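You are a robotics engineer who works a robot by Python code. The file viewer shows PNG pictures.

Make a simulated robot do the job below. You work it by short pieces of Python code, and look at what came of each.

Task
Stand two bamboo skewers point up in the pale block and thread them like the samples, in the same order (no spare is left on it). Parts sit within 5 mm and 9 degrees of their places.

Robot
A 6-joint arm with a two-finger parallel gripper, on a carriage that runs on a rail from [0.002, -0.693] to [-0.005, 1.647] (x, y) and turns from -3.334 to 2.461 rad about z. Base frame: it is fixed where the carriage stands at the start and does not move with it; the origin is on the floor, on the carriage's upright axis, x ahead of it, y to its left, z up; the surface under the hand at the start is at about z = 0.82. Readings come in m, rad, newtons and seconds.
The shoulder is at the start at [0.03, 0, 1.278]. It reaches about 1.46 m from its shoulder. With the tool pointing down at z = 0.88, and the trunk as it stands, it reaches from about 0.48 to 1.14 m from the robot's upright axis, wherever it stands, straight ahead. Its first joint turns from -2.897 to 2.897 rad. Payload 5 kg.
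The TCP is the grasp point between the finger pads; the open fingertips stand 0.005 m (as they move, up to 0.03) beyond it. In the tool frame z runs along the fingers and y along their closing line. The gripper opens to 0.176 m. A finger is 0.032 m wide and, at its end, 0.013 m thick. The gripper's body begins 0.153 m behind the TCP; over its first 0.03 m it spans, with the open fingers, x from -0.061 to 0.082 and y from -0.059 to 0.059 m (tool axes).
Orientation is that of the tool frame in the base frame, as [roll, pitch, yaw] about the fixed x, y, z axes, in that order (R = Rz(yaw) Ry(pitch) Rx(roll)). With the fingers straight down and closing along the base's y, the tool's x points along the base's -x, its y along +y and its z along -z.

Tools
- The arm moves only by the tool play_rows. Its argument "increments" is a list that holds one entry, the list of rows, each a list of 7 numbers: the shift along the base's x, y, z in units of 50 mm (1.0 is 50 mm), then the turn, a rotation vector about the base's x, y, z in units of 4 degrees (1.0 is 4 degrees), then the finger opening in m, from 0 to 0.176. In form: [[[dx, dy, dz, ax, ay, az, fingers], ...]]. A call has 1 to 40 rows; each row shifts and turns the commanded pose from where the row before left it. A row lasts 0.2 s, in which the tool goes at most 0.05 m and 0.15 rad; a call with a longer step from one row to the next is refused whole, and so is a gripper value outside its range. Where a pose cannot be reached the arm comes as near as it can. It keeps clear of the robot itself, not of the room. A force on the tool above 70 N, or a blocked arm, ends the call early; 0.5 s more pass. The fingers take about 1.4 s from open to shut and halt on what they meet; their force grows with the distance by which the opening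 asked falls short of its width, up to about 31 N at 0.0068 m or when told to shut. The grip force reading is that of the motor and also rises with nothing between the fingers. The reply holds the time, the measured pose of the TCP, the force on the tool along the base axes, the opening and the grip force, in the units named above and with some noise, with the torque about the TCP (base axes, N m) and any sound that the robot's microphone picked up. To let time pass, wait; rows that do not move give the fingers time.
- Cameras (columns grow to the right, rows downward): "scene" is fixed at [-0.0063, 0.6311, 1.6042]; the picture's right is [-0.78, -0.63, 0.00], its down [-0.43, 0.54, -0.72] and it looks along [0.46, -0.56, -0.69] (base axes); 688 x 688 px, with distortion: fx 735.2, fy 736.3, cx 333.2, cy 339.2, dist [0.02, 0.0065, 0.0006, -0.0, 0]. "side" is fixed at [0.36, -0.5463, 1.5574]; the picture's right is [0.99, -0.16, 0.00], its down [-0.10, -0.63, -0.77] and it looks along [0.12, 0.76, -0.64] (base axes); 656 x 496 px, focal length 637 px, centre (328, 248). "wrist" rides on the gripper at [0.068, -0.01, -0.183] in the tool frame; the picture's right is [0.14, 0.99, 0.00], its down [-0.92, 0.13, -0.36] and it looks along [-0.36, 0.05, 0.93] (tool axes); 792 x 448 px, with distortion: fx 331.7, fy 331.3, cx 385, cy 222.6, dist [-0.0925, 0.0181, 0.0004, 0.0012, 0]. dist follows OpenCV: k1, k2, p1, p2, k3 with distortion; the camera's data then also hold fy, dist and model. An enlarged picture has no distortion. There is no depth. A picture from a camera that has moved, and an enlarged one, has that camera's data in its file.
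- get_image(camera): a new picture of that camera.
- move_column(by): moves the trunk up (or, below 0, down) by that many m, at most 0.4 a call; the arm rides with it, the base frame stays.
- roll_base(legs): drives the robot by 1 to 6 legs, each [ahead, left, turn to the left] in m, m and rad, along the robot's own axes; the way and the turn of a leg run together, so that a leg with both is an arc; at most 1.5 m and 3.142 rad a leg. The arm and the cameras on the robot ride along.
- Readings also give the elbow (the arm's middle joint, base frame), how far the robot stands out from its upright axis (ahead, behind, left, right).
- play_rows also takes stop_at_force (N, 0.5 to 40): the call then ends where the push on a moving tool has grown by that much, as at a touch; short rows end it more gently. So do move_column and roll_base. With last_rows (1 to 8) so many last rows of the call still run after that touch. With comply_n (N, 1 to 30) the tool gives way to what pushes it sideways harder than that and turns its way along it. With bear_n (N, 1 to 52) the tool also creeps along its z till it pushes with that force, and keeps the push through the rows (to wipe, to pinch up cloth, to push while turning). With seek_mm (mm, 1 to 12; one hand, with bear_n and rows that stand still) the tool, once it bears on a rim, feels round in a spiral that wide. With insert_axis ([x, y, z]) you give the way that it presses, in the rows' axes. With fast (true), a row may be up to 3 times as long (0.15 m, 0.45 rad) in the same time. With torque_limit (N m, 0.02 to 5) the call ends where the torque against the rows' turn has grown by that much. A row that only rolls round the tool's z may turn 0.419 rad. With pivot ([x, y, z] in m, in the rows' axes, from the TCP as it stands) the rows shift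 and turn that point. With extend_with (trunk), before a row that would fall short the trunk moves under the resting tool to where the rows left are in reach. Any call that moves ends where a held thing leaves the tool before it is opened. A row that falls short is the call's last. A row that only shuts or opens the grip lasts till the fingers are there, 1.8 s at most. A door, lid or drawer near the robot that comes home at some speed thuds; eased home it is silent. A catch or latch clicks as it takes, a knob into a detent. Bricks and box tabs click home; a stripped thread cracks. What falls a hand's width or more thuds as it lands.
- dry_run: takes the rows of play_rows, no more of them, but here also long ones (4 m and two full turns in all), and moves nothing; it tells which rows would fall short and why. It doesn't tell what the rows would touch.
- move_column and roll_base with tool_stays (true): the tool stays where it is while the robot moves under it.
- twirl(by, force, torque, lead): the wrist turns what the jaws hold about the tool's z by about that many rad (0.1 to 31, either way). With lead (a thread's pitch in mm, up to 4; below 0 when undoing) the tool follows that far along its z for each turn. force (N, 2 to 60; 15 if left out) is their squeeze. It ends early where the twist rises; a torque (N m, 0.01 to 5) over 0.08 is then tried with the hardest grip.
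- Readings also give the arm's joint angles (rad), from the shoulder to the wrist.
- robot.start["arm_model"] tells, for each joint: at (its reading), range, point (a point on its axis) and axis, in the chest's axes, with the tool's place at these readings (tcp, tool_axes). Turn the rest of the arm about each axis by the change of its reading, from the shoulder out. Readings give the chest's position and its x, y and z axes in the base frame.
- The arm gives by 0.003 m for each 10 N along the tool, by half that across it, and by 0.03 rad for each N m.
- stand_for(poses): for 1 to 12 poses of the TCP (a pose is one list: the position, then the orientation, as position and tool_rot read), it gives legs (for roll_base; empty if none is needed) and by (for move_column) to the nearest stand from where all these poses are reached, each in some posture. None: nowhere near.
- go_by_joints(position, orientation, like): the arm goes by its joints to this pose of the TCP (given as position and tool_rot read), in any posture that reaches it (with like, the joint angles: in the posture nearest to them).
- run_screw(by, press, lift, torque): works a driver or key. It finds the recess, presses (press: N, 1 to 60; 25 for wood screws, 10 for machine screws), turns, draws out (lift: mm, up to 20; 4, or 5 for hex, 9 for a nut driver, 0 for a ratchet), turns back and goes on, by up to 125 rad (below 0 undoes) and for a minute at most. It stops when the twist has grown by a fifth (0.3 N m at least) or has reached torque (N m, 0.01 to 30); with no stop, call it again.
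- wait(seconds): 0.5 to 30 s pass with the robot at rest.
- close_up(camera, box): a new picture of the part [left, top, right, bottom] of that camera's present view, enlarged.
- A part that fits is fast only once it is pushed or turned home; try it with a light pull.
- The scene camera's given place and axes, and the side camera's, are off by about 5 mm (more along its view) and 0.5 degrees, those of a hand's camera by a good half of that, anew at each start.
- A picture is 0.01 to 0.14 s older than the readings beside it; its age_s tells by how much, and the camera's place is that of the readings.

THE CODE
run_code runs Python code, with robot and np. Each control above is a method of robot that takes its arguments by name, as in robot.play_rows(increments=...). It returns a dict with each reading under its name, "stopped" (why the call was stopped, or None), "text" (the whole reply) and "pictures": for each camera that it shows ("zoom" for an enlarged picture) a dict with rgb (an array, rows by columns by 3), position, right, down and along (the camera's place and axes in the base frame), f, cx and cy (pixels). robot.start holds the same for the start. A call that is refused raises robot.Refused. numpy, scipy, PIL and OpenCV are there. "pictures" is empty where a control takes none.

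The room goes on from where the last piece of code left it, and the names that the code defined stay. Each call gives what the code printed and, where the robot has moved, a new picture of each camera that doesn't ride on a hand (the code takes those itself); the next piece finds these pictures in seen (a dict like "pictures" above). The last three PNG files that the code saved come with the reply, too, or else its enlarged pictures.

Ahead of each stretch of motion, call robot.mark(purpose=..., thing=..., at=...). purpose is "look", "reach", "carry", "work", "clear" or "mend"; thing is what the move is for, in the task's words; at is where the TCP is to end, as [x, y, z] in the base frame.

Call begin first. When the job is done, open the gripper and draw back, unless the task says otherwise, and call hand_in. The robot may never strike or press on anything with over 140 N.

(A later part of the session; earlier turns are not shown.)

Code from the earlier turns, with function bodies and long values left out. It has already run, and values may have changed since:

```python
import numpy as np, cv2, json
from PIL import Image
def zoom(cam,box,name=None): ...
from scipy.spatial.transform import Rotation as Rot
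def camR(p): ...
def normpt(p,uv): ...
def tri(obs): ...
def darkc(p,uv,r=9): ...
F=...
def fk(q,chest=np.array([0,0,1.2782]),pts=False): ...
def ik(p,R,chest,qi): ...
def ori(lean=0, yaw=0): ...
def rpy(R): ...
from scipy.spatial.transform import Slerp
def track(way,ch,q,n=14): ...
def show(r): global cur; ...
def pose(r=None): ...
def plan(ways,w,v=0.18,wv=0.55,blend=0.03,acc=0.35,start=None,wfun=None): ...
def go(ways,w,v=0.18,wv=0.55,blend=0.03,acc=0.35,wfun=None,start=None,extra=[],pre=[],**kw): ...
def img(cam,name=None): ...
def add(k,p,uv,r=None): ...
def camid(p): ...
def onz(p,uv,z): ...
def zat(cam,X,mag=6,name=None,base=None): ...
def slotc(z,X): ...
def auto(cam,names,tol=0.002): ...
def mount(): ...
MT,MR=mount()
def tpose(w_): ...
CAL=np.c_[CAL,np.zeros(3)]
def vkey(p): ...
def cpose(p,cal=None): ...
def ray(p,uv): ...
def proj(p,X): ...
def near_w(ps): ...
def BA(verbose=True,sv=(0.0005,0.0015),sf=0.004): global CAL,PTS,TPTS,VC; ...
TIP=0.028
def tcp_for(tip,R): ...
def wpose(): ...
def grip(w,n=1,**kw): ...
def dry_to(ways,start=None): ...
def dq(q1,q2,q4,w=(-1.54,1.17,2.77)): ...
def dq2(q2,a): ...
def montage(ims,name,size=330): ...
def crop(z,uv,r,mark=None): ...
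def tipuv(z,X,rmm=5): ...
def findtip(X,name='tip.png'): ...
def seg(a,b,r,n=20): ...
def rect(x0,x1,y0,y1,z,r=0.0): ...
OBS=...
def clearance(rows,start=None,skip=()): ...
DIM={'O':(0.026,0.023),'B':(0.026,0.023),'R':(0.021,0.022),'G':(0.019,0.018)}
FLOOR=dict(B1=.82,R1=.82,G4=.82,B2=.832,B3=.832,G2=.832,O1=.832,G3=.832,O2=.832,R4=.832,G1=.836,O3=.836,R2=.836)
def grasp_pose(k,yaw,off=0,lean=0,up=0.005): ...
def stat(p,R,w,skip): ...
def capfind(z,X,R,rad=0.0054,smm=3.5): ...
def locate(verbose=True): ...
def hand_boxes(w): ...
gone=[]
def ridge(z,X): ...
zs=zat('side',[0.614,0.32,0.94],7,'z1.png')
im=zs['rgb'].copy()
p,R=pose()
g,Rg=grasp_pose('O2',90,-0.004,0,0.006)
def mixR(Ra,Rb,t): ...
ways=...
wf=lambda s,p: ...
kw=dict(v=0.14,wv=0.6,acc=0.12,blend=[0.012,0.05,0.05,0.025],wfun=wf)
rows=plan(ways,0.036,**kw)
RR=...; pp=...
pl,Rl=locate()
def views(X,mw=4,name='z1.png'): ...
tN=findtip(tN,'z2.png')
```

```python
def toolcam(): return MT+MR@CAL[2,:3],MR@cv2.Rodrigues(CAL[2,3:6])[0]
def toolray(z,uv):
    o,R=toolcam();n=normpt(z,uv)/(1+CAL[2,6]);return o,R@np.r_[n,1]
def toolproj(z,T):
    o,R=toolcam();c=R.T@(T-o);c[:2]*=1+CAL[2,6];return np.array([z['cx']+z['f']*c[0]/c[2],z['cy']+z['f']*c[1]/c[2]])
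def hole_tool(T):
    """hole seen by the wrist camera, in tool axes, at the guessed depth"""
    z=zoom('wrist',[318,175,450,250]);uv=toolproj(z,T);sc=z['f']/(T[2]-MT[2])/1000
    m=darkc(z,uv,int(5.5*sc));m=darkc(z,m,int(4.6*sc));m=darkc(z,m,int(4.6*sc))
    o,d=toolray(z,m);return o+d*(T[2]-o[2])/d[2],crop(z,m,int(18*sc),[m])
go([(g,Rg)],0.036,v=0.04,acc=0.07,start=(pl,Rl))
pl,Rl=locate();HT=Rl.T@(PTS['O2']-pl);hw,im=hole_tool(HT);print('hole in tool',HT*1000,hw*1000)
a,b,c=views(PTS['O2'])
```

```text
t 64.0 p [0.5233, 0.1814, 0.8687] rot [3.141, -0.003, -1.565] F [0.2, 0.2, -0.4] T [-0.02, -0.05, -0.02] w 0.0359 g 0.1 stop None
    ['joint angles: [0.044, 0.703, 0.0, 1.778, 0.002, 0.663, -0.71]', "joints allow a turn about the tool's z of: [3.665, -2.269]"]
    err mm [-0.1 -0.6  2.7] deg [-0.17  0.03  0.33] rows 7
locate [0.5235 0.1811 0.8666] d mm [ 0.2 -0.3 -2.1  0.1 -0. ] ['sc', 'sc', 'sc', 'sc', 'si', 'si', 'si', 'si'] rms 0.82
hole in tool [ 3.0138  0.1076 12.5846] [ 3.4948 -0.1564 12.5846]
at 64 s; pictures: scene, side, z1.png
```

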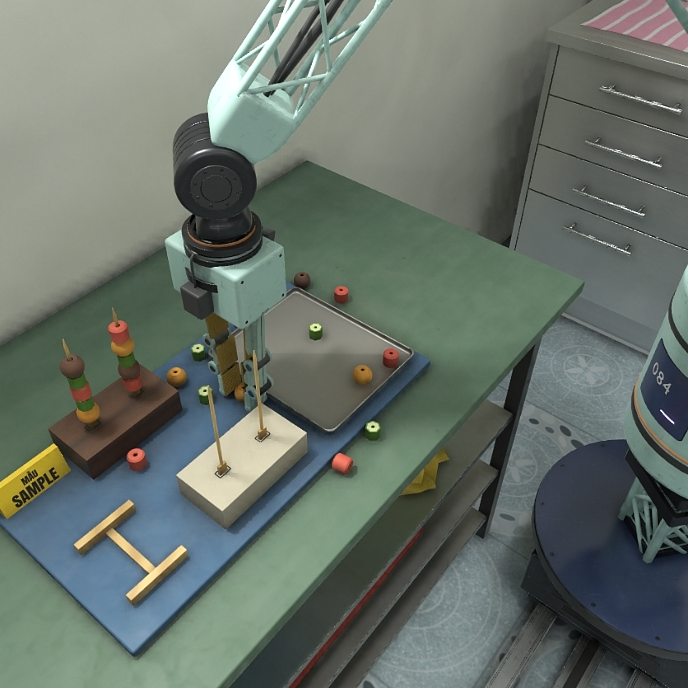

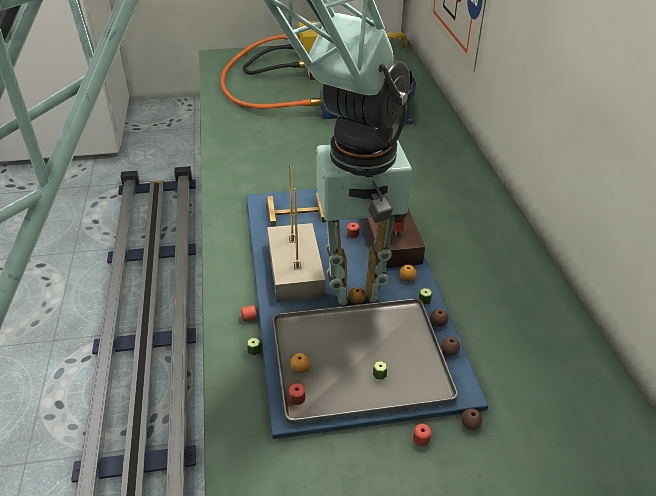

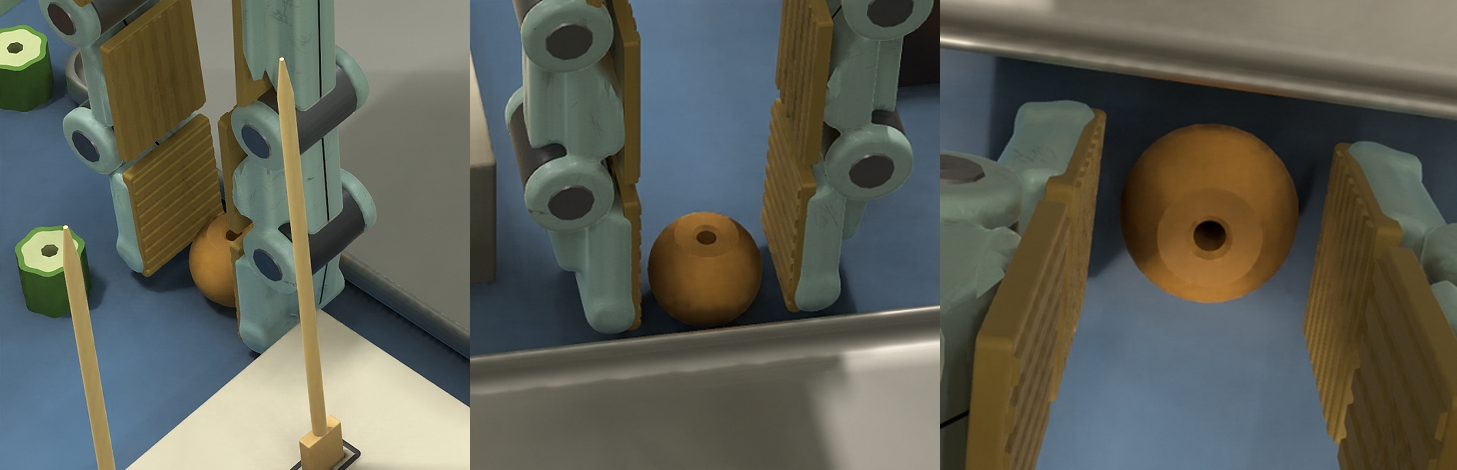

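```python
TZ=1.0238
def findtip2(X,name='tip.png'):
    zb=zat('side',X,8);ub=tipuv(zb,X,3.5);X1=onz(zb,ub,TZ)
    za=zat('scene',X1,8);ua=tipuv(za,X1,0.9)
    montage([crop(za,proj(za,X1),55,[ua]),crop(zb,ub,55,[ub])],name,220)
    P,e=tri([(za,ua),(zb,ub)]);print('tip',P,np.round(e,2),'side only',X1)
    return P if max(e)<0.3 and abs(P[2]-TZ)<0.0005 else X1
tF=findtip2([0.434,0.3035,TZ],'z2.png')
grip(0.022)
hw2,im=hole_tool(HT);print('after closing',hw2*1000)
HT=np.array([(HT[0]+hw[0])/2+hw2[0]-hw[0],(HT[1]+hw[1])/2+hw2[1]-hw[1],HT[2]])
BOT=HT+Rl.T@np.array([0,0,FLOOR['O2']-PTS['O2'][2]]);print('bottom in tool',BOT*1000)
Rt=Rl;del OBS['O2']
pa=tF+[0,0,0.006]-Rt@BOT
ways=[(pl+[0,0,0.05],Rt),([0.505,0.27,pa[2]+0.02],Rt),(pa+[0,0,0.016],Rt),(pa,Rt)]
kw=dict(v=0.15,acc=0.14,blend=[0.03,0.04,0.012],start=(pl,Rl))
rows=plan(ways,0.022,**kw);cl=clearance(rows,(pl,Rl));print(cl,robot.dry_run(increments=[rows])['text'])
if 0.0225<cur['gripper_width']<0.027 and np.linalg.norm(hw2-hw)<0.001:
    robot.mark(purpose='carry',thing='orange ball',at=(pa-[0,0,0.144]).tolist())
    go(ways,0.022,**kw)
    pl,Rl=locate();print('bottom - tip',(pl+Rl@BOT-tF)*1000);print(hole_tool(HT)[0]*1000)
    a,b,c=views(tF+[0,0,0.012])
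```

```text
tip [0.4341 0.3027 1.0238] [0.08 0.08] side only [0.4341 0.3026 1.0238]
t 64.5 p [0.5232, 0.18, 0.8662] rot [3.141, -0.003, -1.565] F [-0.4, -0.2, 0.4] T [0.05, -0.01, 0.0] w 0.0273 g 14.2 stop None
    ['mean force: [-0.03, -0.12, 0.09]', 'joint angles: [0.044, 0.703, 0.0, 1.778, 0.0, 0.661, -0.71]', "joints allow a turn about the tool's z of: [3.665, -2.269]"]
after closing [ 3.1438  0.0338 12.5846]
bottom in tool [ 2.8373  0.1528 34.6137]
{'skN': 29.6, 'block': 11.1, 'G3': 9.8, 'tray': 5.4, 'skF': 14.0} every row is in reach
at 65 s; pictures: scene, side, z2.png
```

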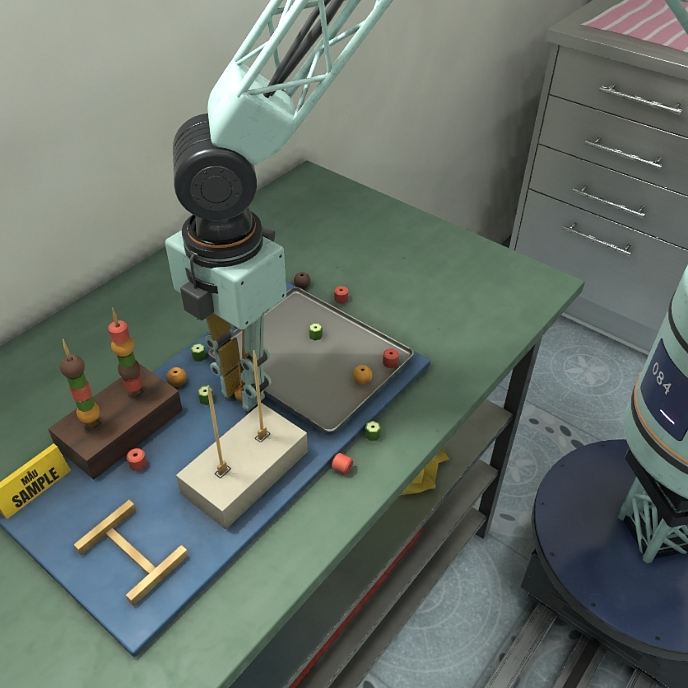

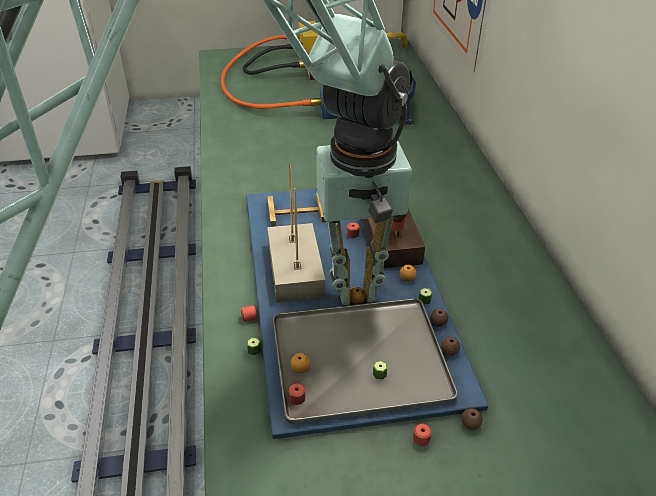

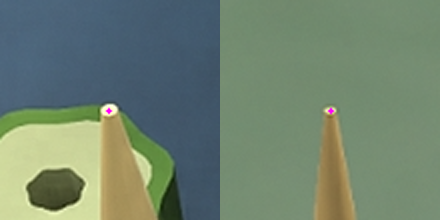

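```python
robot.mark(purpose='carry',thing='orange ball',at=(pa-[0,0,0.144]).tolist())
go(ways,0.022,**kw)
pl,Rl=locate();print('bottom - tip',(pl+Rl@BOT-tF)*1000);print(hole_tool(HT)[0]*1000)
a,b,c=views(tF+[0,0,0.012])
```

```text
t 68.4 p [0.4343, 0.3063, 1.0649] rot [3.141, -0.003, -1.565] F [-0.4, -0.4, -0.1] T [0.0, 0.02, -0.01] w 0.0273 g 16.9 stop None
    ['joint angles: [-0.136, 0.59, 0.0, 1.501, 0.002, 1.052, -0.531]', "joints allow a turn about the tool's z of: [3.491, -2.443]"]
    err mm [0.  0.7 0.5] deg [0. 0. 0.] rows 17
locate [0.4348 0.3062 1.0643] d mm [ 0.5 -0.1 -0.6 -0.4 -0.5] ['sc', 'sc', 'sc', 'sc', 'si', 'si', 'si', 'si'] rms 0.61
bottom - tip [0.4867 0.576  5.8827]
[ 3.2118  0.0662 12.5846]
at 68 s; pictures: scene, side, z1.png
```

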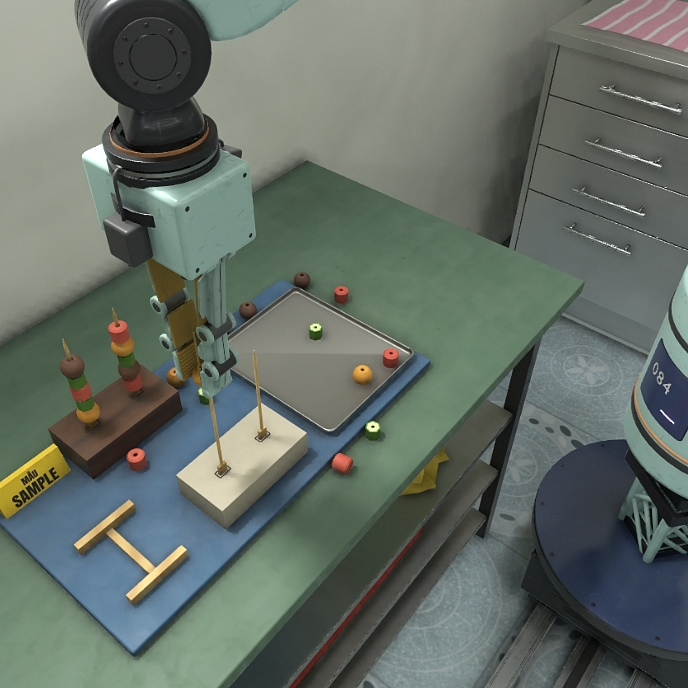

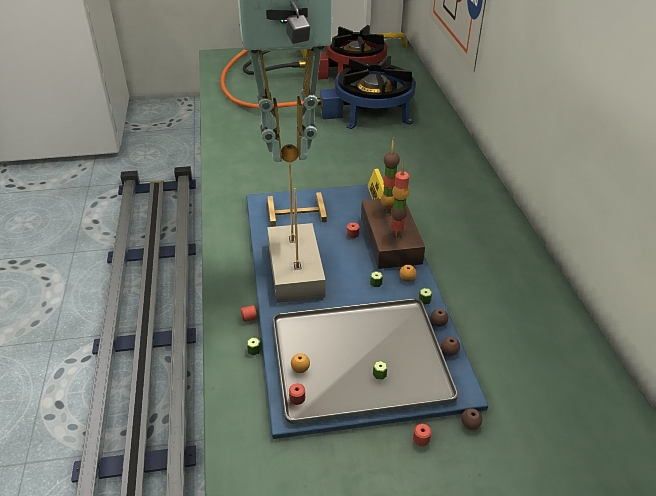

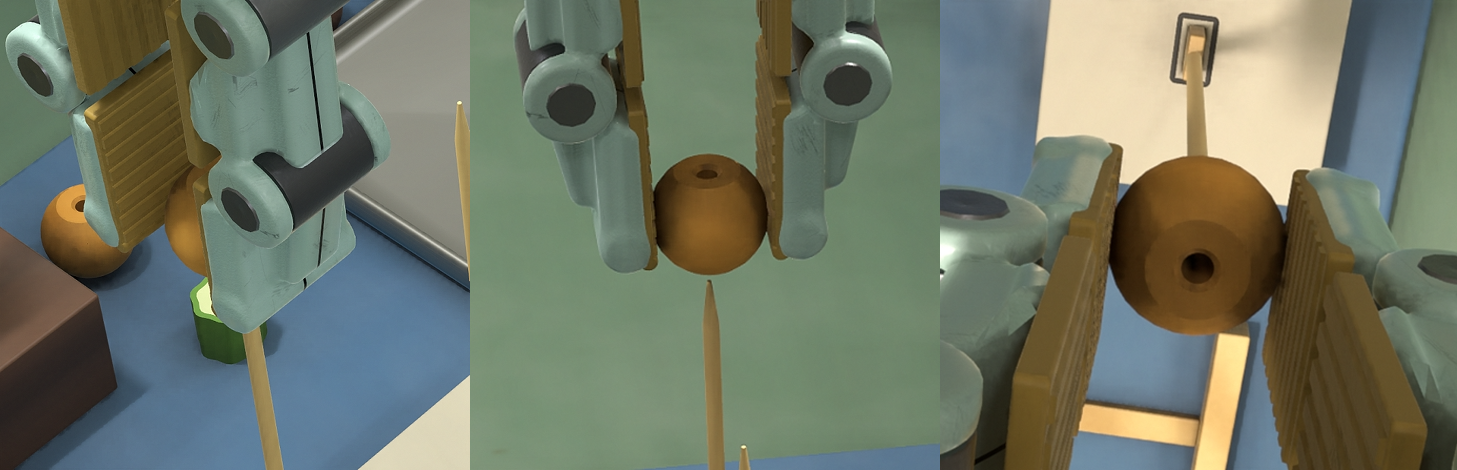

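```python
SH=0.8858
robot.mark(purpose='work',thing='orange ball onto the skewer',at=(np.r_[tF[:2],SH]-Rt@BOT).tolist())
go([(tF+[0,0,0.002]-Rl@BOT,Rl),(tF+[0,0,-0.04]-Rl@BOT,Rl)],0.022,v=0.022,acc=0.04,blend=0.002,start=(pl,Rl),stop_at_force=5)
pl,Rl=locate();print('bottom - tip',(pl+Rl@BOT-tF)*1000)
findtip2(tF,'z2.png')
a,b,c=views(tF+[0,0,-0.02])
```

```text
t 71.6 p [0.4337, 0.3046, 1.0196] rot [-3.138, 0.002, -1.564] F [-0.4, 0.2, 0.5] T [0.0, 0.01, 0.01] w 0.0273 g 17.4 stop None
    ['joint angles: [-0.138, 0.618, 0.0, 1.557, -0.002, 0.963, -0.527]', "joints allow a turn about the tool's z of: [3.491, -2.443]"]
    err mm [-0.6 -1.   1.2] deg [ 0.29 -0.24  0.06] rows 14
locate [0.4337 0.3046 1.0185] d mm [ 0.  -0.  -1.1 -0.4 -0.5] ['sc', 'sc', 'sc', 'sc', 'si', 'si', 'si', 'si'] rms 0.59
bottom - tip [ -0.4136  -0.8623 -39.9857]
tip [0.435  0.3004 1.0233] [0.15 0.15] side only [0.4348 0.2995 1.0238]
at 72 s; pictures: scene, side, z2.png, z1.png
```

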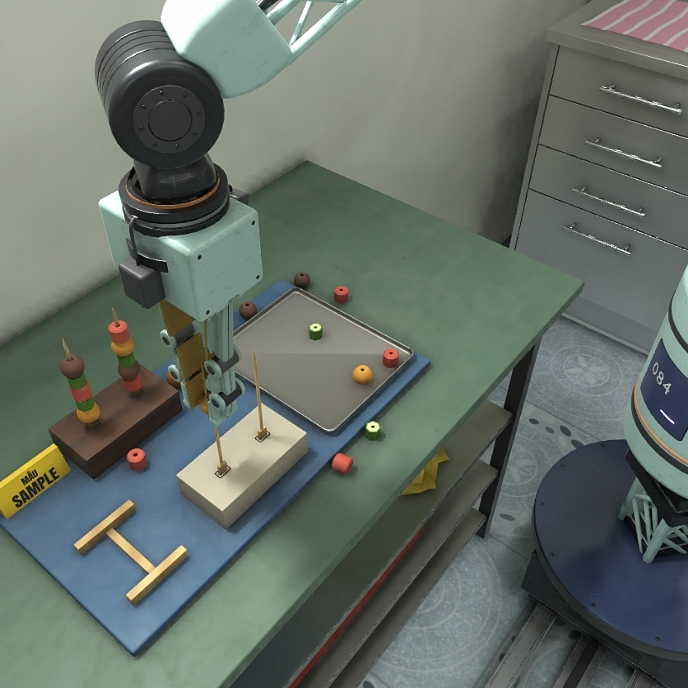

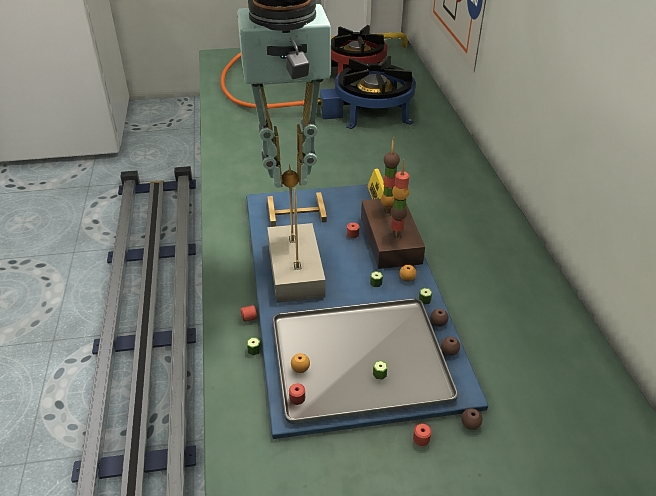

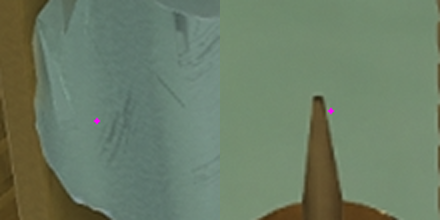

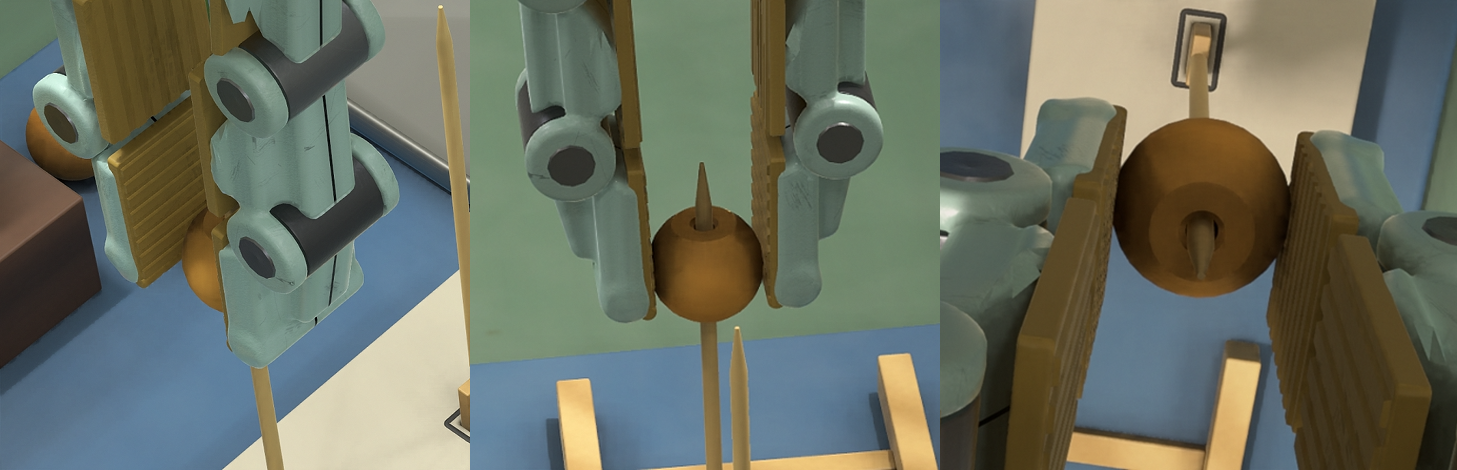

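```python
go([(np.r_[PTS['slotF'][:2],SH-0.0005]-Rt@BOT,Rt)],0.022,v=0.025,acc=0.04,start=(pl,Rl),stop_at_force=5,extra=[[0,0,0,0,0,0,0.022]]*0)
pl,Rl=locate();print('bottom',(pl+Rl@BOT),hole_tool(HT)[0])
a,b,c=views(np.r_[tF[:2],SH+0.01])
```

```text
t 76.5 p [0.4358, 0.3072, 0.9201] rot [3.14, -0.005, -1.566] F [0.6, 0.7, 1.0] T [-0.03, 0.0, 0.0] w 0.0273 g 17.7 stop None
    ['joint angles: [-0.136, 0.709, 0.0, 1.616, 0.002, 0.824, -0.531]', "joints allow a turn about the tool's z of: [3.491, -2.443]"]
    err mm [1.7 1.5 0.2] deg [-0.11  0.06 -0.06] rows 23
locate [0.4341 0.3062 0.92  ] d mm [-1.7 -1.  -0.1 -0.4 -0.5] ['sc', 'sc', 'sc', 'sc', 'si', 'si', 'si', 'si'] rms 0.84
bottom [0.4339 0.3032 0.8854] [0.0043 0.0005 0.0126]
at 77 s; pictures: scene, side, z1.png
```

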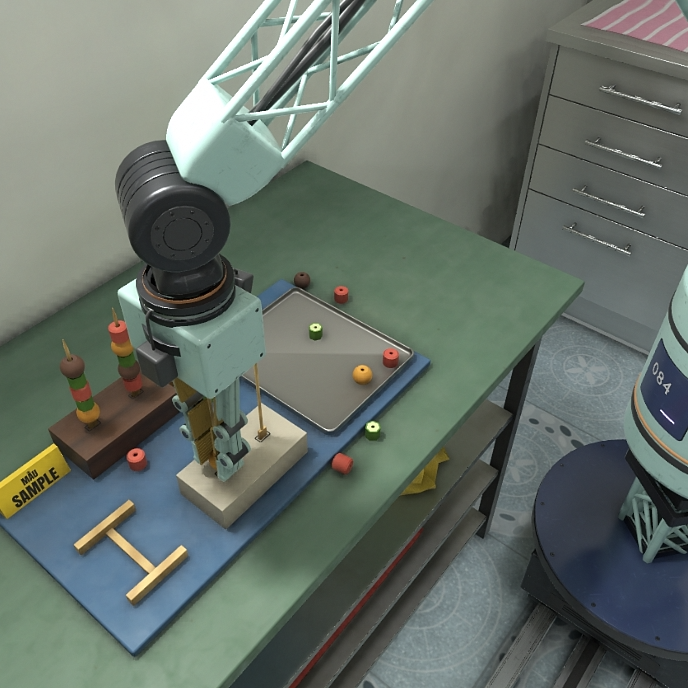

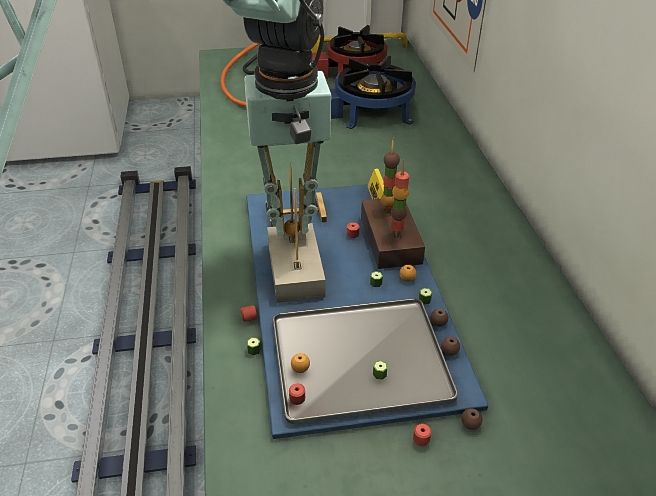

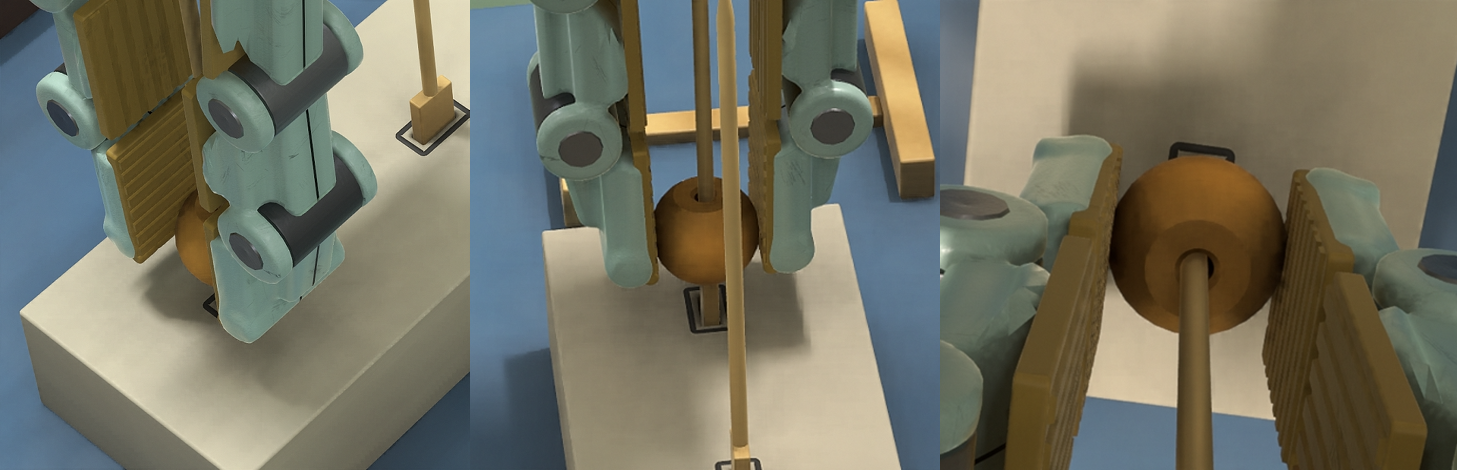

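```python
DIM['O']=(0.0273,0.023);DIM['B']=(0.0273,0.023)
ST=dict(k='O2',sk='F',top={'F':SH,'N':SH},tip={'F':tF,'N':tN})
def release():
    p,R=pose();w=round(cur['gripper_width']+0.010,4)
    robot.mark(purpose='clear',thing=NAME[ST['k'][0]],at=[p[0],p[1],1.075])
    grip(w)
    sk=ST['sk'];h=DIM[ST['k'][0]][1];X=PTS['slot'+sk]
    OBS['sk'+sk]=OBS['sk'+sk]+[np.r_[X[:2],ST['top'][sk]+h/2,DIM[ST['k'][0]][0]/2]];ST['top'][sk]+=h
    return w
NAME={'O':'orange ball','B':'brown ball','R':'red piece','G':'green piece'}
def reach(k,yaw,off,lean,up,via,w0,run=True,extra_w=0.010):
    p,R=pose();g,Rg=grasp_pose(k,yaw,off,lean,up);w=round(DIM[k[0]][0]+extra_w,4)
    pre=g+[0,0,DIM[k[0]][1]-up+0.010]
    ways=[([p[0],p[1],1.088],R)]+[(v[:3],mixR(R,Rg,v[3])) for v in via]+[(pre+[0,0,0.05],Rg),(pre,Rg)]
    s0=1.088-p[2]
    kw=dict(v=0.16,wv=0.7,acc=0.15,blend=[0.022]+[0.05]*len(via)+[0.03],wfun=lambda s,pp:w0 if s<s0 else w)
    rows=plan(ways,w,**kw);cl=clearance(rows)
    # clearance once the fingers have left the skewer
    pp,RR=p,R;late=[];up_=False
    for rw in rows:
        if up_: late.append(min(list(clearance([rw],(pp,RR),skip=[q for q in OBS if not q.startswith(('sk','samp'))]).values())+[30]))
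        pp=pp+np.array(rw[:3])*0.05;RR=Rot.from_rotvec(np.radians(np.array(rw[3:6])*4)).as_matrix()@RR;up_|=pp[2]>1.06
    t=robot.dry_run(increments=[rows])['text'];print(len(rows),cl,'tall things later',min(late),t)
    if not(run and t.startswith('every') and min(cl.values())>2.5 and min(late)>10): print('NOT RUN');return False
    robot.mark(purpose='reach',thing=NAME[k[0]],at=g.tolist())
    go(ways,w,**kw);ST.update(k=k,g=g,Rg=Rg,w=w)
    ST['loc']=locate();print('to target',np.round((g-ST['loc'][0])*1000,1));return True
def lower():
    k=ST['k'];go([(ST['g'],ST['Rg'])],ST['w'],v=0.04,acc=0.07,start=ST['loc'])
    return centre()
def centre():
    k=ST['k'];pl,Rl=ST['loc']=locate();ST['HT']=Rl.T@(PTS[k]-pl);ST['hw'],im=hole_tool(ST['HT']);print('hole in tool',ST['HT']*1000,ST['hw']*1000,'fingertip over floor',round((pl+Rl[:,2]*TIP)[2]-FLOOR[k],4))
    return abs(ST['hw'][1])<0.0008 and np.linalg.norm(ST['hw']-ST['HT'])<0.0012
w0=release()
if reach('G3',45,0,0,0.004,[[0.53,0.245,1.075,0.7]],w0):
    views(PTS['G3']+[0,0,0.01])
    findtip2(tF,'z2.png')
```

```text
t 77.3 p [0.4358, 0.3072, 0.92] rot [3.14, -0.005, -1.566] F [-0.1, -0.8, 0.7] T [0.0, -0.01, 0.0] w 0.0373 g 0.1 stop None
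    ['mean force: [0.16, 0.09, 0.02]', 'joint angles: [-0.136, 0.707, 0.0, 1.616, 0.002, 0.822, -0.531]', "joints allow a turn about the tool's z of: [3.491, -2.443]"]
21 {'sampN': 29.4, 'block': 22.1, 'dark': 15.8, 'O1': 18.0, 'G3': 10.0, 'tray': 29.7, 'skF': 3.1} tall things later 28.0 every row is in reach
t 82.0 p [0.5615, 0.2124, 0.8875] rot [-3.14, -0.002, -2.358] F [-0.4, -0.7, 0.3] T [0.0, 0.0, -0.03] w 0.0286 g 0.1 stop None
    ['joint angles: [0.054, 0.737, 0.0, 1.642, -0.003, 0.764, 0.073]', "joints allow a turn about the tool's z of: [2.793, -2.967]"]
    err mm [-1.9 -1.8 -0.5] deg [-0.15  0.02 -0.1 ] rows 21
locate [0.5616 0.2122 0.8873] d mm [ 0.1 -0.2 -0.2 -0.  -0.1] ['si', 'si', 'si', 'si'] rms 0.18
to target [  1.8   2.  -23.3]
tip [0.4336 0.3028 1.0238] [0.08 0.08] side only [0.4335 0.3027 1.0238]
at 82 s; pictures: scene, side, z1.png, z2.png
```

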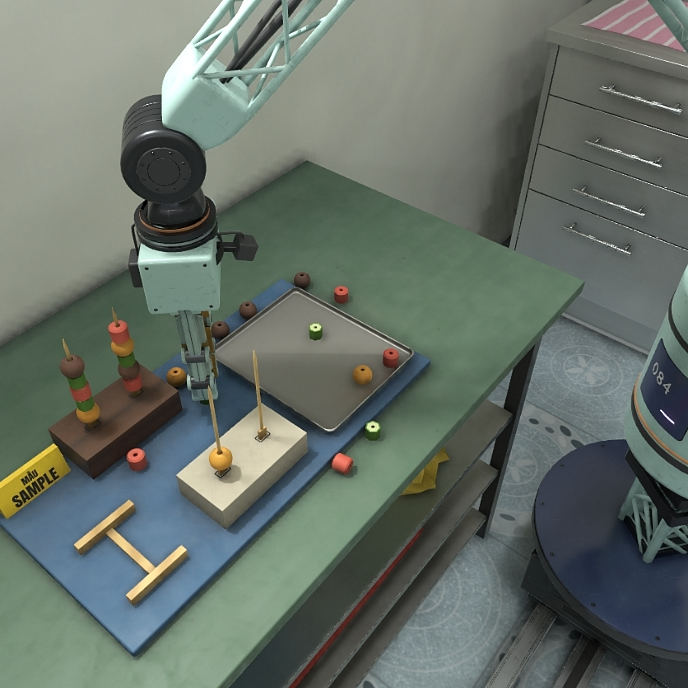

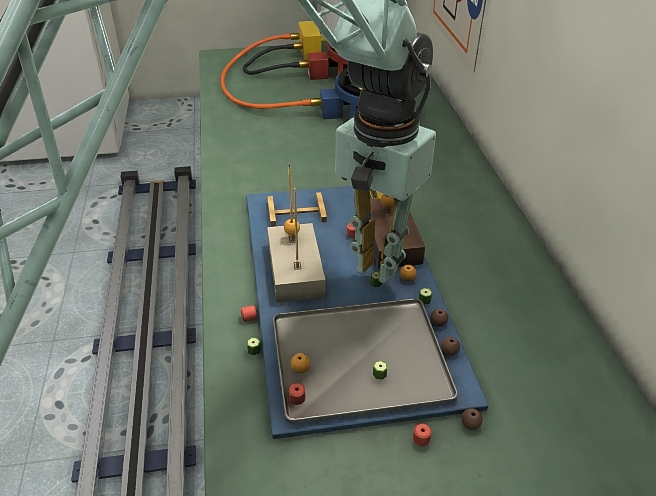

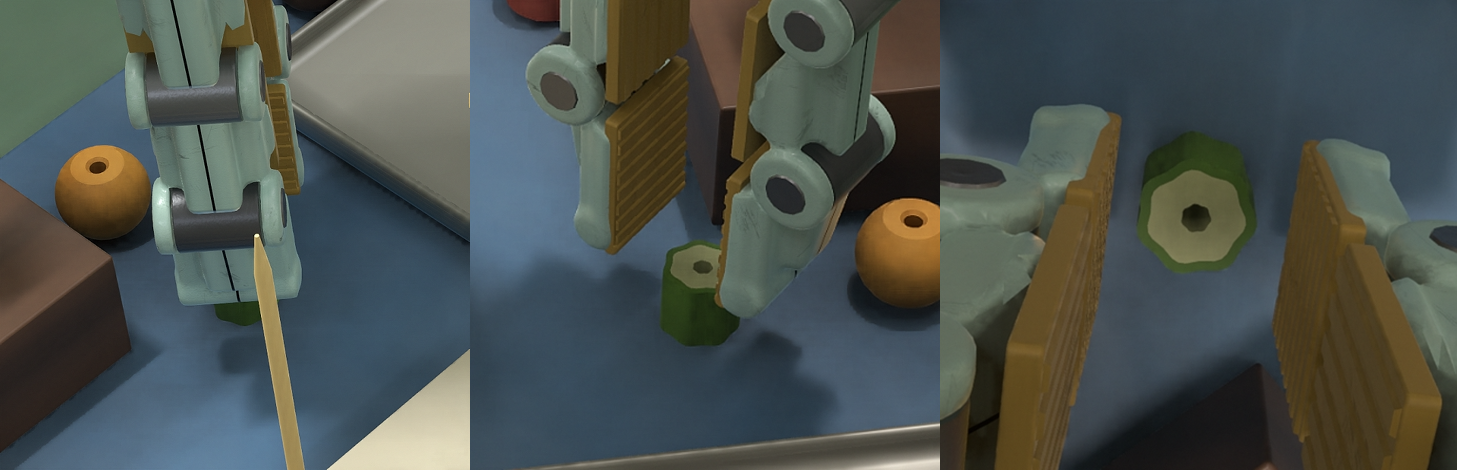

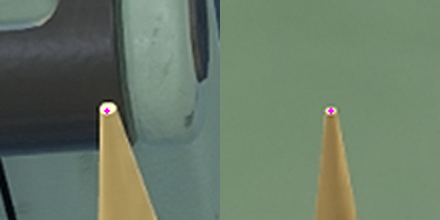

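```python
def take():
    k=ST['k'];pl,Rl=ST['loc'];ST['wg']=round(DIM[k[0]][0]-0.0055,4)
    grip(ST['wg']);HT,hw=ST['HT'],ST['hw']
    hw2,im=hole_tool(HT);print('after closing',hw2*1000)
    ST['HT']=np.r_[((HT+hw)/2+hw2-hw)[:2],HT[2]];ST['hw2']=hw2
    ST['BOT']=ST['HT']+Rl.T@np.array([0,0,FLOOR[k]-PTS[k][2]]);OBS.pop(k,None)
    return abs(cur['gripper_width']-DIM[k[0]][0])<0.003 and np.linalg.norm(hw2-hw)<0.0013
def carry(sk,dyaw,via):
    k=ST['k'];pl,Rl=ST['loc'];Rt=Rot.from_euler('z',dyaw,degrees=True).as_matrix()@Rl;tip=ST['tip'][sk];BOT=ST['BOT']
    pa=tip+[0,0,0.007]-Rt@BOT
    ways=[(pl+[0,0,0.06],Rl)]+[([v[0],v[1],pa[2]+v[2]],mixR(Rl,Rt,v[3])) for v in via]+[(pa+[0,0,0.016],Rt),(pa,Rt)]
    kw=dict(v=0.16,wv=0.7,acc=0.14,blend=[0.03]+[0.045]*len(via)+[0.012],start=(pl,Rl))
    rows=plan(ways,ST['wg'],**kw);cl=clearance(rows,(pl,Rl));t=robot.dry_run(increments=[rows])['text'];print(len(rows),cl,t)
    if not(t.startswith('every') and min([v for q,v in cl.items() if q.startswith(('sk','samp'))]+[30])>8): print('NOT RUN');return False
    robot.mark(purpose='carry',thing=NAME[k[0]],at=pa.tolist())
    go(ways,ST['wg'],**kw);ST.update(sk=sk,Rt=Rt)
    pl,Rl=ST['loc']=locate();e=pl+Rl@BOT-tip;h3=hole_tool(ST['HT'])[0];print('bottom - tip',e*1000,'hole',h3*1000)
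    X=pl+Rl@ST['HT'];z=zat('side',X,7);uv=proj(z,X);sc=z['f']/np.linalg.norm(X-z['position'])/1000;m=darkc(z,darkc(z,uv,int(4*sc)),int(4*sc));print('side check mm',np.round((m-uv)/sc,2))
    views(tip+[0,0,0.012])
    return np.linalg.norm(h3-ST['hw2'])<0.0006 and np.linalg.norm(e[:2])<0.004
def thread():
    k,sk=ST['k'],ST['sk'];pl,Rl=ST['loc'];Rt=ST['Rt'];tip=ST['tip'][sk];BOT=ST['BOT'];zt=ST['top'][sk]
    S0=PTS['slot'+sk];f=(zt-0.86)/(TZ-0.86);end=np.r_[S0[:2]*(1-f)+tip[:2]*f,zt-0.0003]-Rt@BOT
    robot.mark(purpose='work',thing=NAME[k[0]]+' onto the skewer',at=end.tolist())
    r=go([(tip+[0,0,0.003]-Rt@BOT,Rt),(end,Rt)],ST['wg'],v=0.025,acc=0.03,blend=0.002,start=(pl,Rl),stop_at_force=4.5)
    pl,Rl=ST['loc']=locate();b=pl+Rl@BOT;print('bottom',b,'wanted z',round(zt,4))
    views(b+[0,0,0.008],name='z2.png')
    return abs(b[2]-zt)<0.0025
ST['tip']['F']=findtip2(tF)
if lower() and take(): print(carry('F',45,[[0.52,0.25,0.02,0.7]]))
```

```text
tip [0.4336 0.3028 1.0238] [0.08 0.08] side only [0.4335 0.3027 1.0238]
t 83.5 p [0.5647, 0.2158, 0.8643] rot [-3.14, -0.002, -2.358] F [-0.3, 0.9, -0.2] T [-0.01, 0.05, 0.0] w 0.0286 g 0.1 stop None
    ['joint angles: [0.052, 0.763, 0.0, 1.644, -0.003, 0.737, 0.075]', "joints allow a turn about the tool's z of: [2.793, -2.967]"]
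    err mm [1.3 1.6 0.3] deg [-0.15  0.02 -0.1 ] rows 6
locate [0.5637 0.2155 0.864 ] d mm [-1.  -0.3 -0.3 -0.  -0.1] ['si', 'si', 'si', 'si'] rms 0.33
hole in tool [ 1.1498 -0.6852 14.2757] [ 1.747  -0.8284 14.2757] fingertip over floor 0.004
at 83 s; pictures: scene, side, tip.png
```

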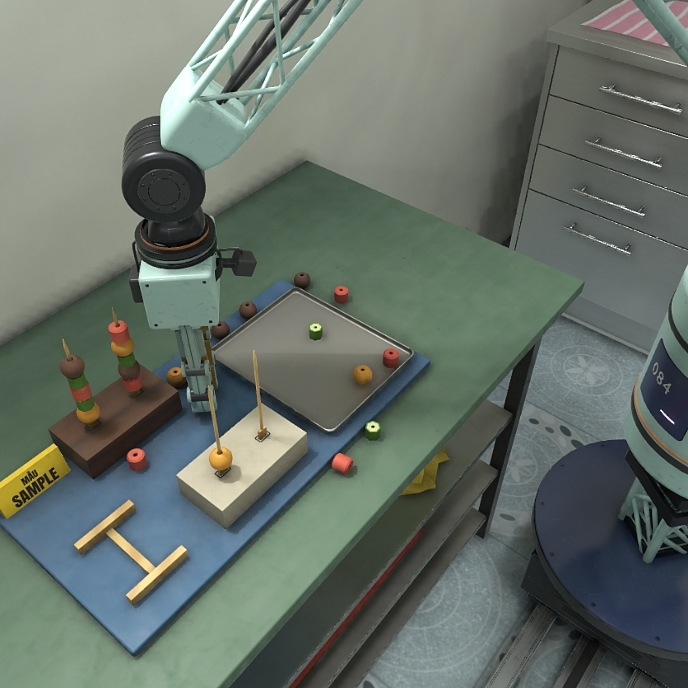

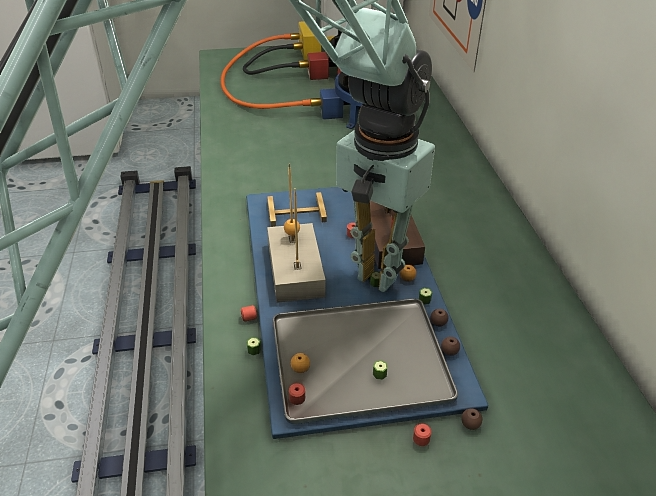

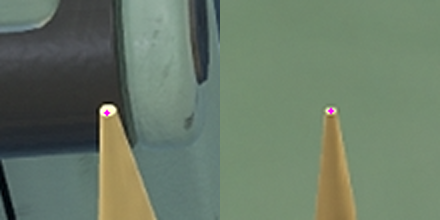

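```python
if take(): print(carry('F',45,[[0.52,0.25,0.02,0.7]]))
```

```text
t 84.5 p [0.5647, 0.2157, 0.8644] rot [3.135, -0.001, -2.36] F [0.5, -0.5, 0.3] T [-0.01, -0.02, -0.01] w 0.0187 g 17.6 stop None
    ['mean force: [-0.11, 0.15, 0.09]', 'joint angles: [0.056, 0.763, 0.0, 1.646, 0.01, 0.735, 0.061]', "joints allow a turn about the tool's z of: [2.793, -2.967]"]
after closing [ 2.0688 -0.1608 14.2757]
17 {'sampN': 22.8, 'dark': 12.6, 'O1': 16.4, 'skF': 10.1} every row is in reach
t 88.2 p [0.434, 0.3059, 1.063] rot [3.141, 0.003, -1.57] F [-0.4, -0.1, -0.2] T [0.03, 0.07, 0.0] w 0.0187 g 17.7 stop None
    ['joint angles: [-0.134, 0.586, 0.0, 1.51, 0.005, 1.044, -0.531]', "joints allow a turn about the tool's z of: [3.491, -2.443]"]
    err mm [0.5 1.3 0.2] deg [0.29 0.13 0.15] rows 17
locate [0.4343 0.3053 1.0639] d mm [ 0.3 -0.6  0.9 -0.3 -0.4] ['sc', 'sc', 'sc', 'sc', 'si', 'si', 'si', 'si'] rms 0.68
bottom - tip [0.7145 0.7882 8.1575] hole [ 1.7452  0.1871 14.2757]
side check mm [-0.56  0.52]
True
at 88 s; pictures: scene, side, z1.png
```

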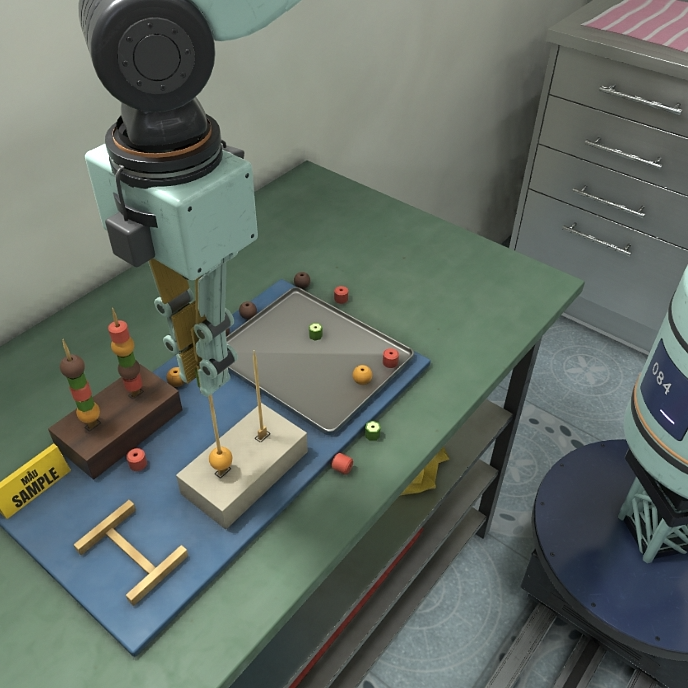

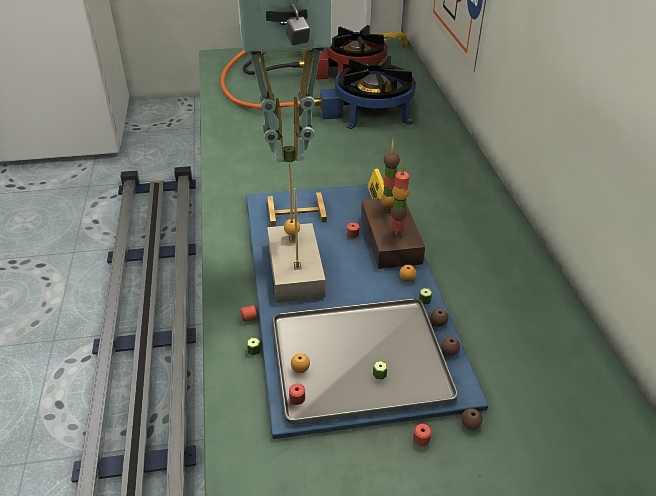

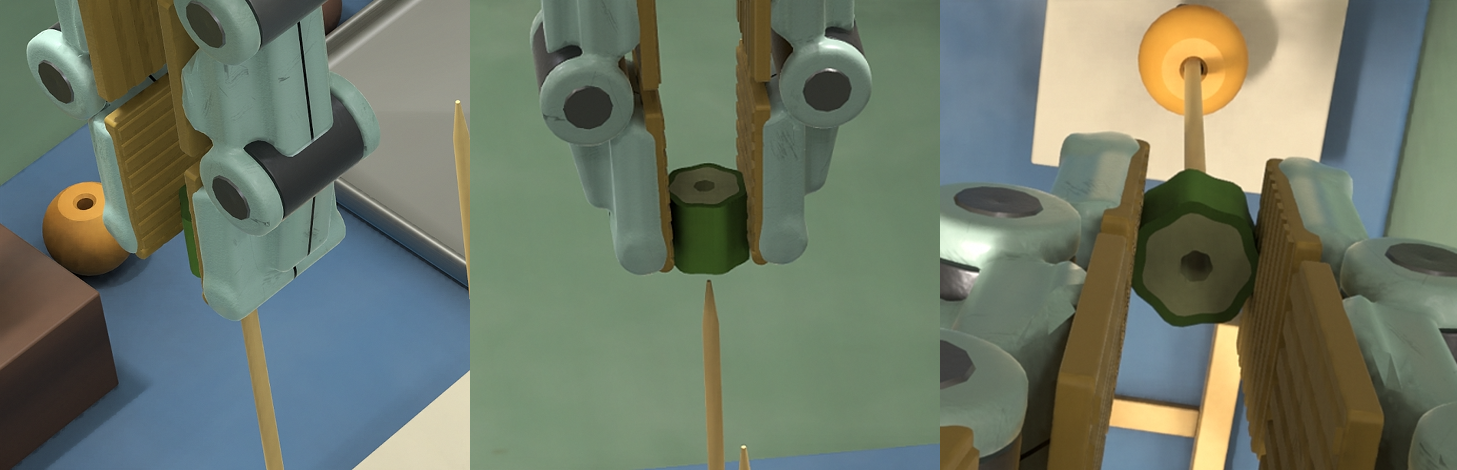

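```python
def refresh():
    h3=hole_tool(ST['HT'])[0];d=h3-ST['hw2'];ST['HT']=ST['HT']+d;ST['BOT']=ST['BOT']+d;ST['hw2']=h3
refresh();print(thread())
```

```text
t 94.2 p [0.4326, 0.3048, 0.9414] rot [-3.138, -0.001, -1.568] F [-0.3, 1.0, 2.3] T [0.0, 0.02, -0.04] w 0.0187 g 17.6 stop None
    ['joint angles: [-0.138, 0.682, 0.0, 1.616, -0.005, 0.843, -0.522]', "joints allow a turn about the tool's z of: [3.491, -2.443]"]
    err mm [-1.4  0.5  0.9] deg [ 0.06 -0.11  0.26] rows 29
locate [0.4327 0.304  0.9418] d mm [ 0.1 -0.8  0.4 -0.3 -0.4] ['sc', 'sc', 'sc', 'sc', 'si', 'si', 'si', 'si'] rms 0.5
bottom [0.4325 0.3026 0.9098] wanted z 0.9088
True
at 94 s; pictures: scene, side, z2.png
```

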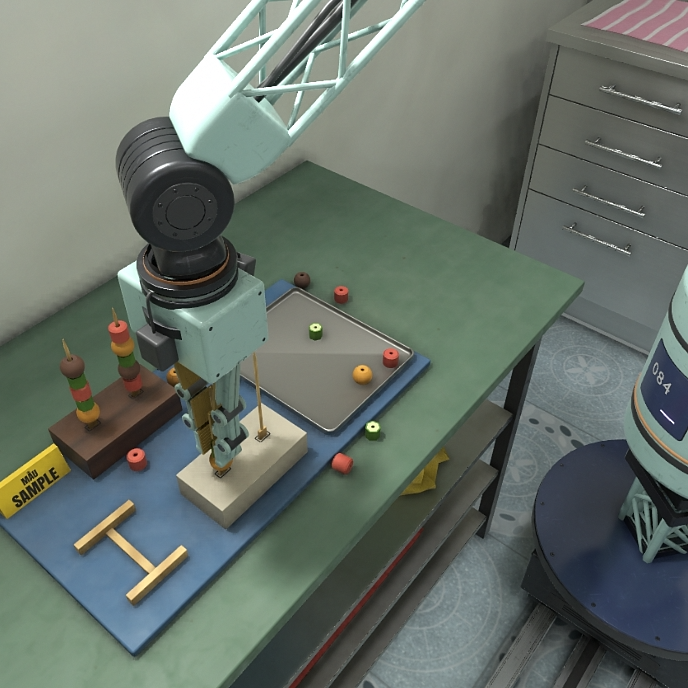

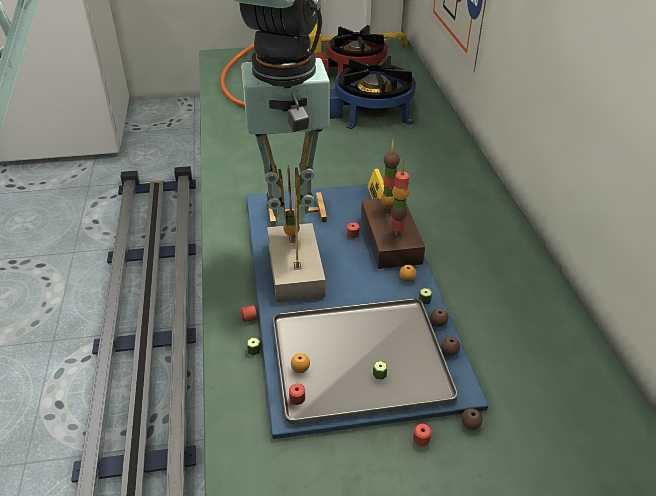

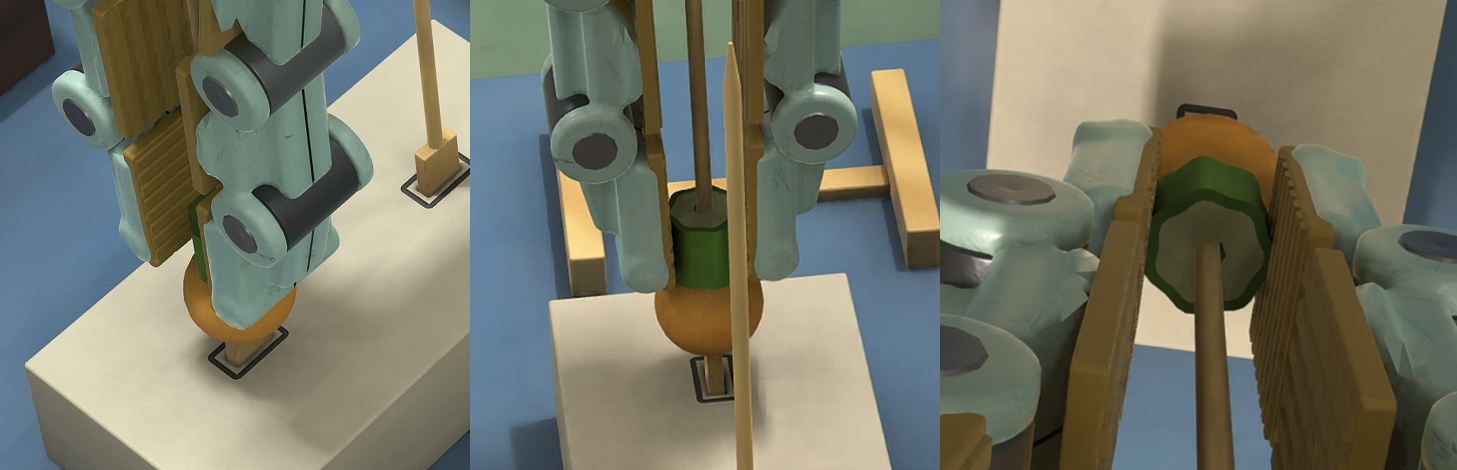

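```python
DIM['O']=(0.0273,0.024);DIM['B']=(0.0273,0.024);ST['top']['F']+=0.001
w0=release()
if reach('R4',0,0.003,10,0.007,[[0.52,0.338,1.075,0.75]],w0):
    views(PTS['R4']+[0,0,0.01])
    ST['tip']['F']=findtip2(ST['tip']['F'],'z2.png')
```

```text
t 94.9 p [0.4323, 0.3037, 0.9405] rot [-3.138, -0.001, -1.568] F [0.1, -0.3, -0.4] T [0.01, -0.01, 0.0] w 0.0294 g 0.0 stop None
    ['mean force: [-0.04, 0.16, 1.53]', 'joint angles: [-0.14, 0.684, 0.0, 1.618, -0.005, 0.841, -0.52]', "joints allow a turn about the tool's z of: [3.491, -2.443]"]
25 {'dark': 12.4, 'R4': 11.9, 'skF': 3.3} tall things later 12.9 every row is in reach
t 100.3 p [0.5414, 0.3462, 0.8906] rot [3.137, 0.171, 3.138] F [0.3, -0.4, 0.5] T [-0.01, 0.01, 0.02] w 0.0319 g 0.0 stop None
    ['joint angles: [-0.112, 0.812, 0.0, 1.473, -0.209, 0.775, 1.168]', "joints allow a turn about the tool's z of: [1.745, -4.189]"]
    err mm [ 0.6 -1.1 -0.5] deg [ 0.26  0.2  -0.16] rows 25
locate [0.5409 0.3466 0.8903] d mm [-0.5  0.4 -0.3  0.2  0.1] ['sc', 'sc', 'sc'] rms 0.31
to target [ -0.1   0.7 -24.3]
tip [0.4335 0.2987 1.0235] [0.4 0.4] side only [0.4331 0.2979 1.0238]
at 100 s; pictures: scene, side, z1.png, z2.png
```

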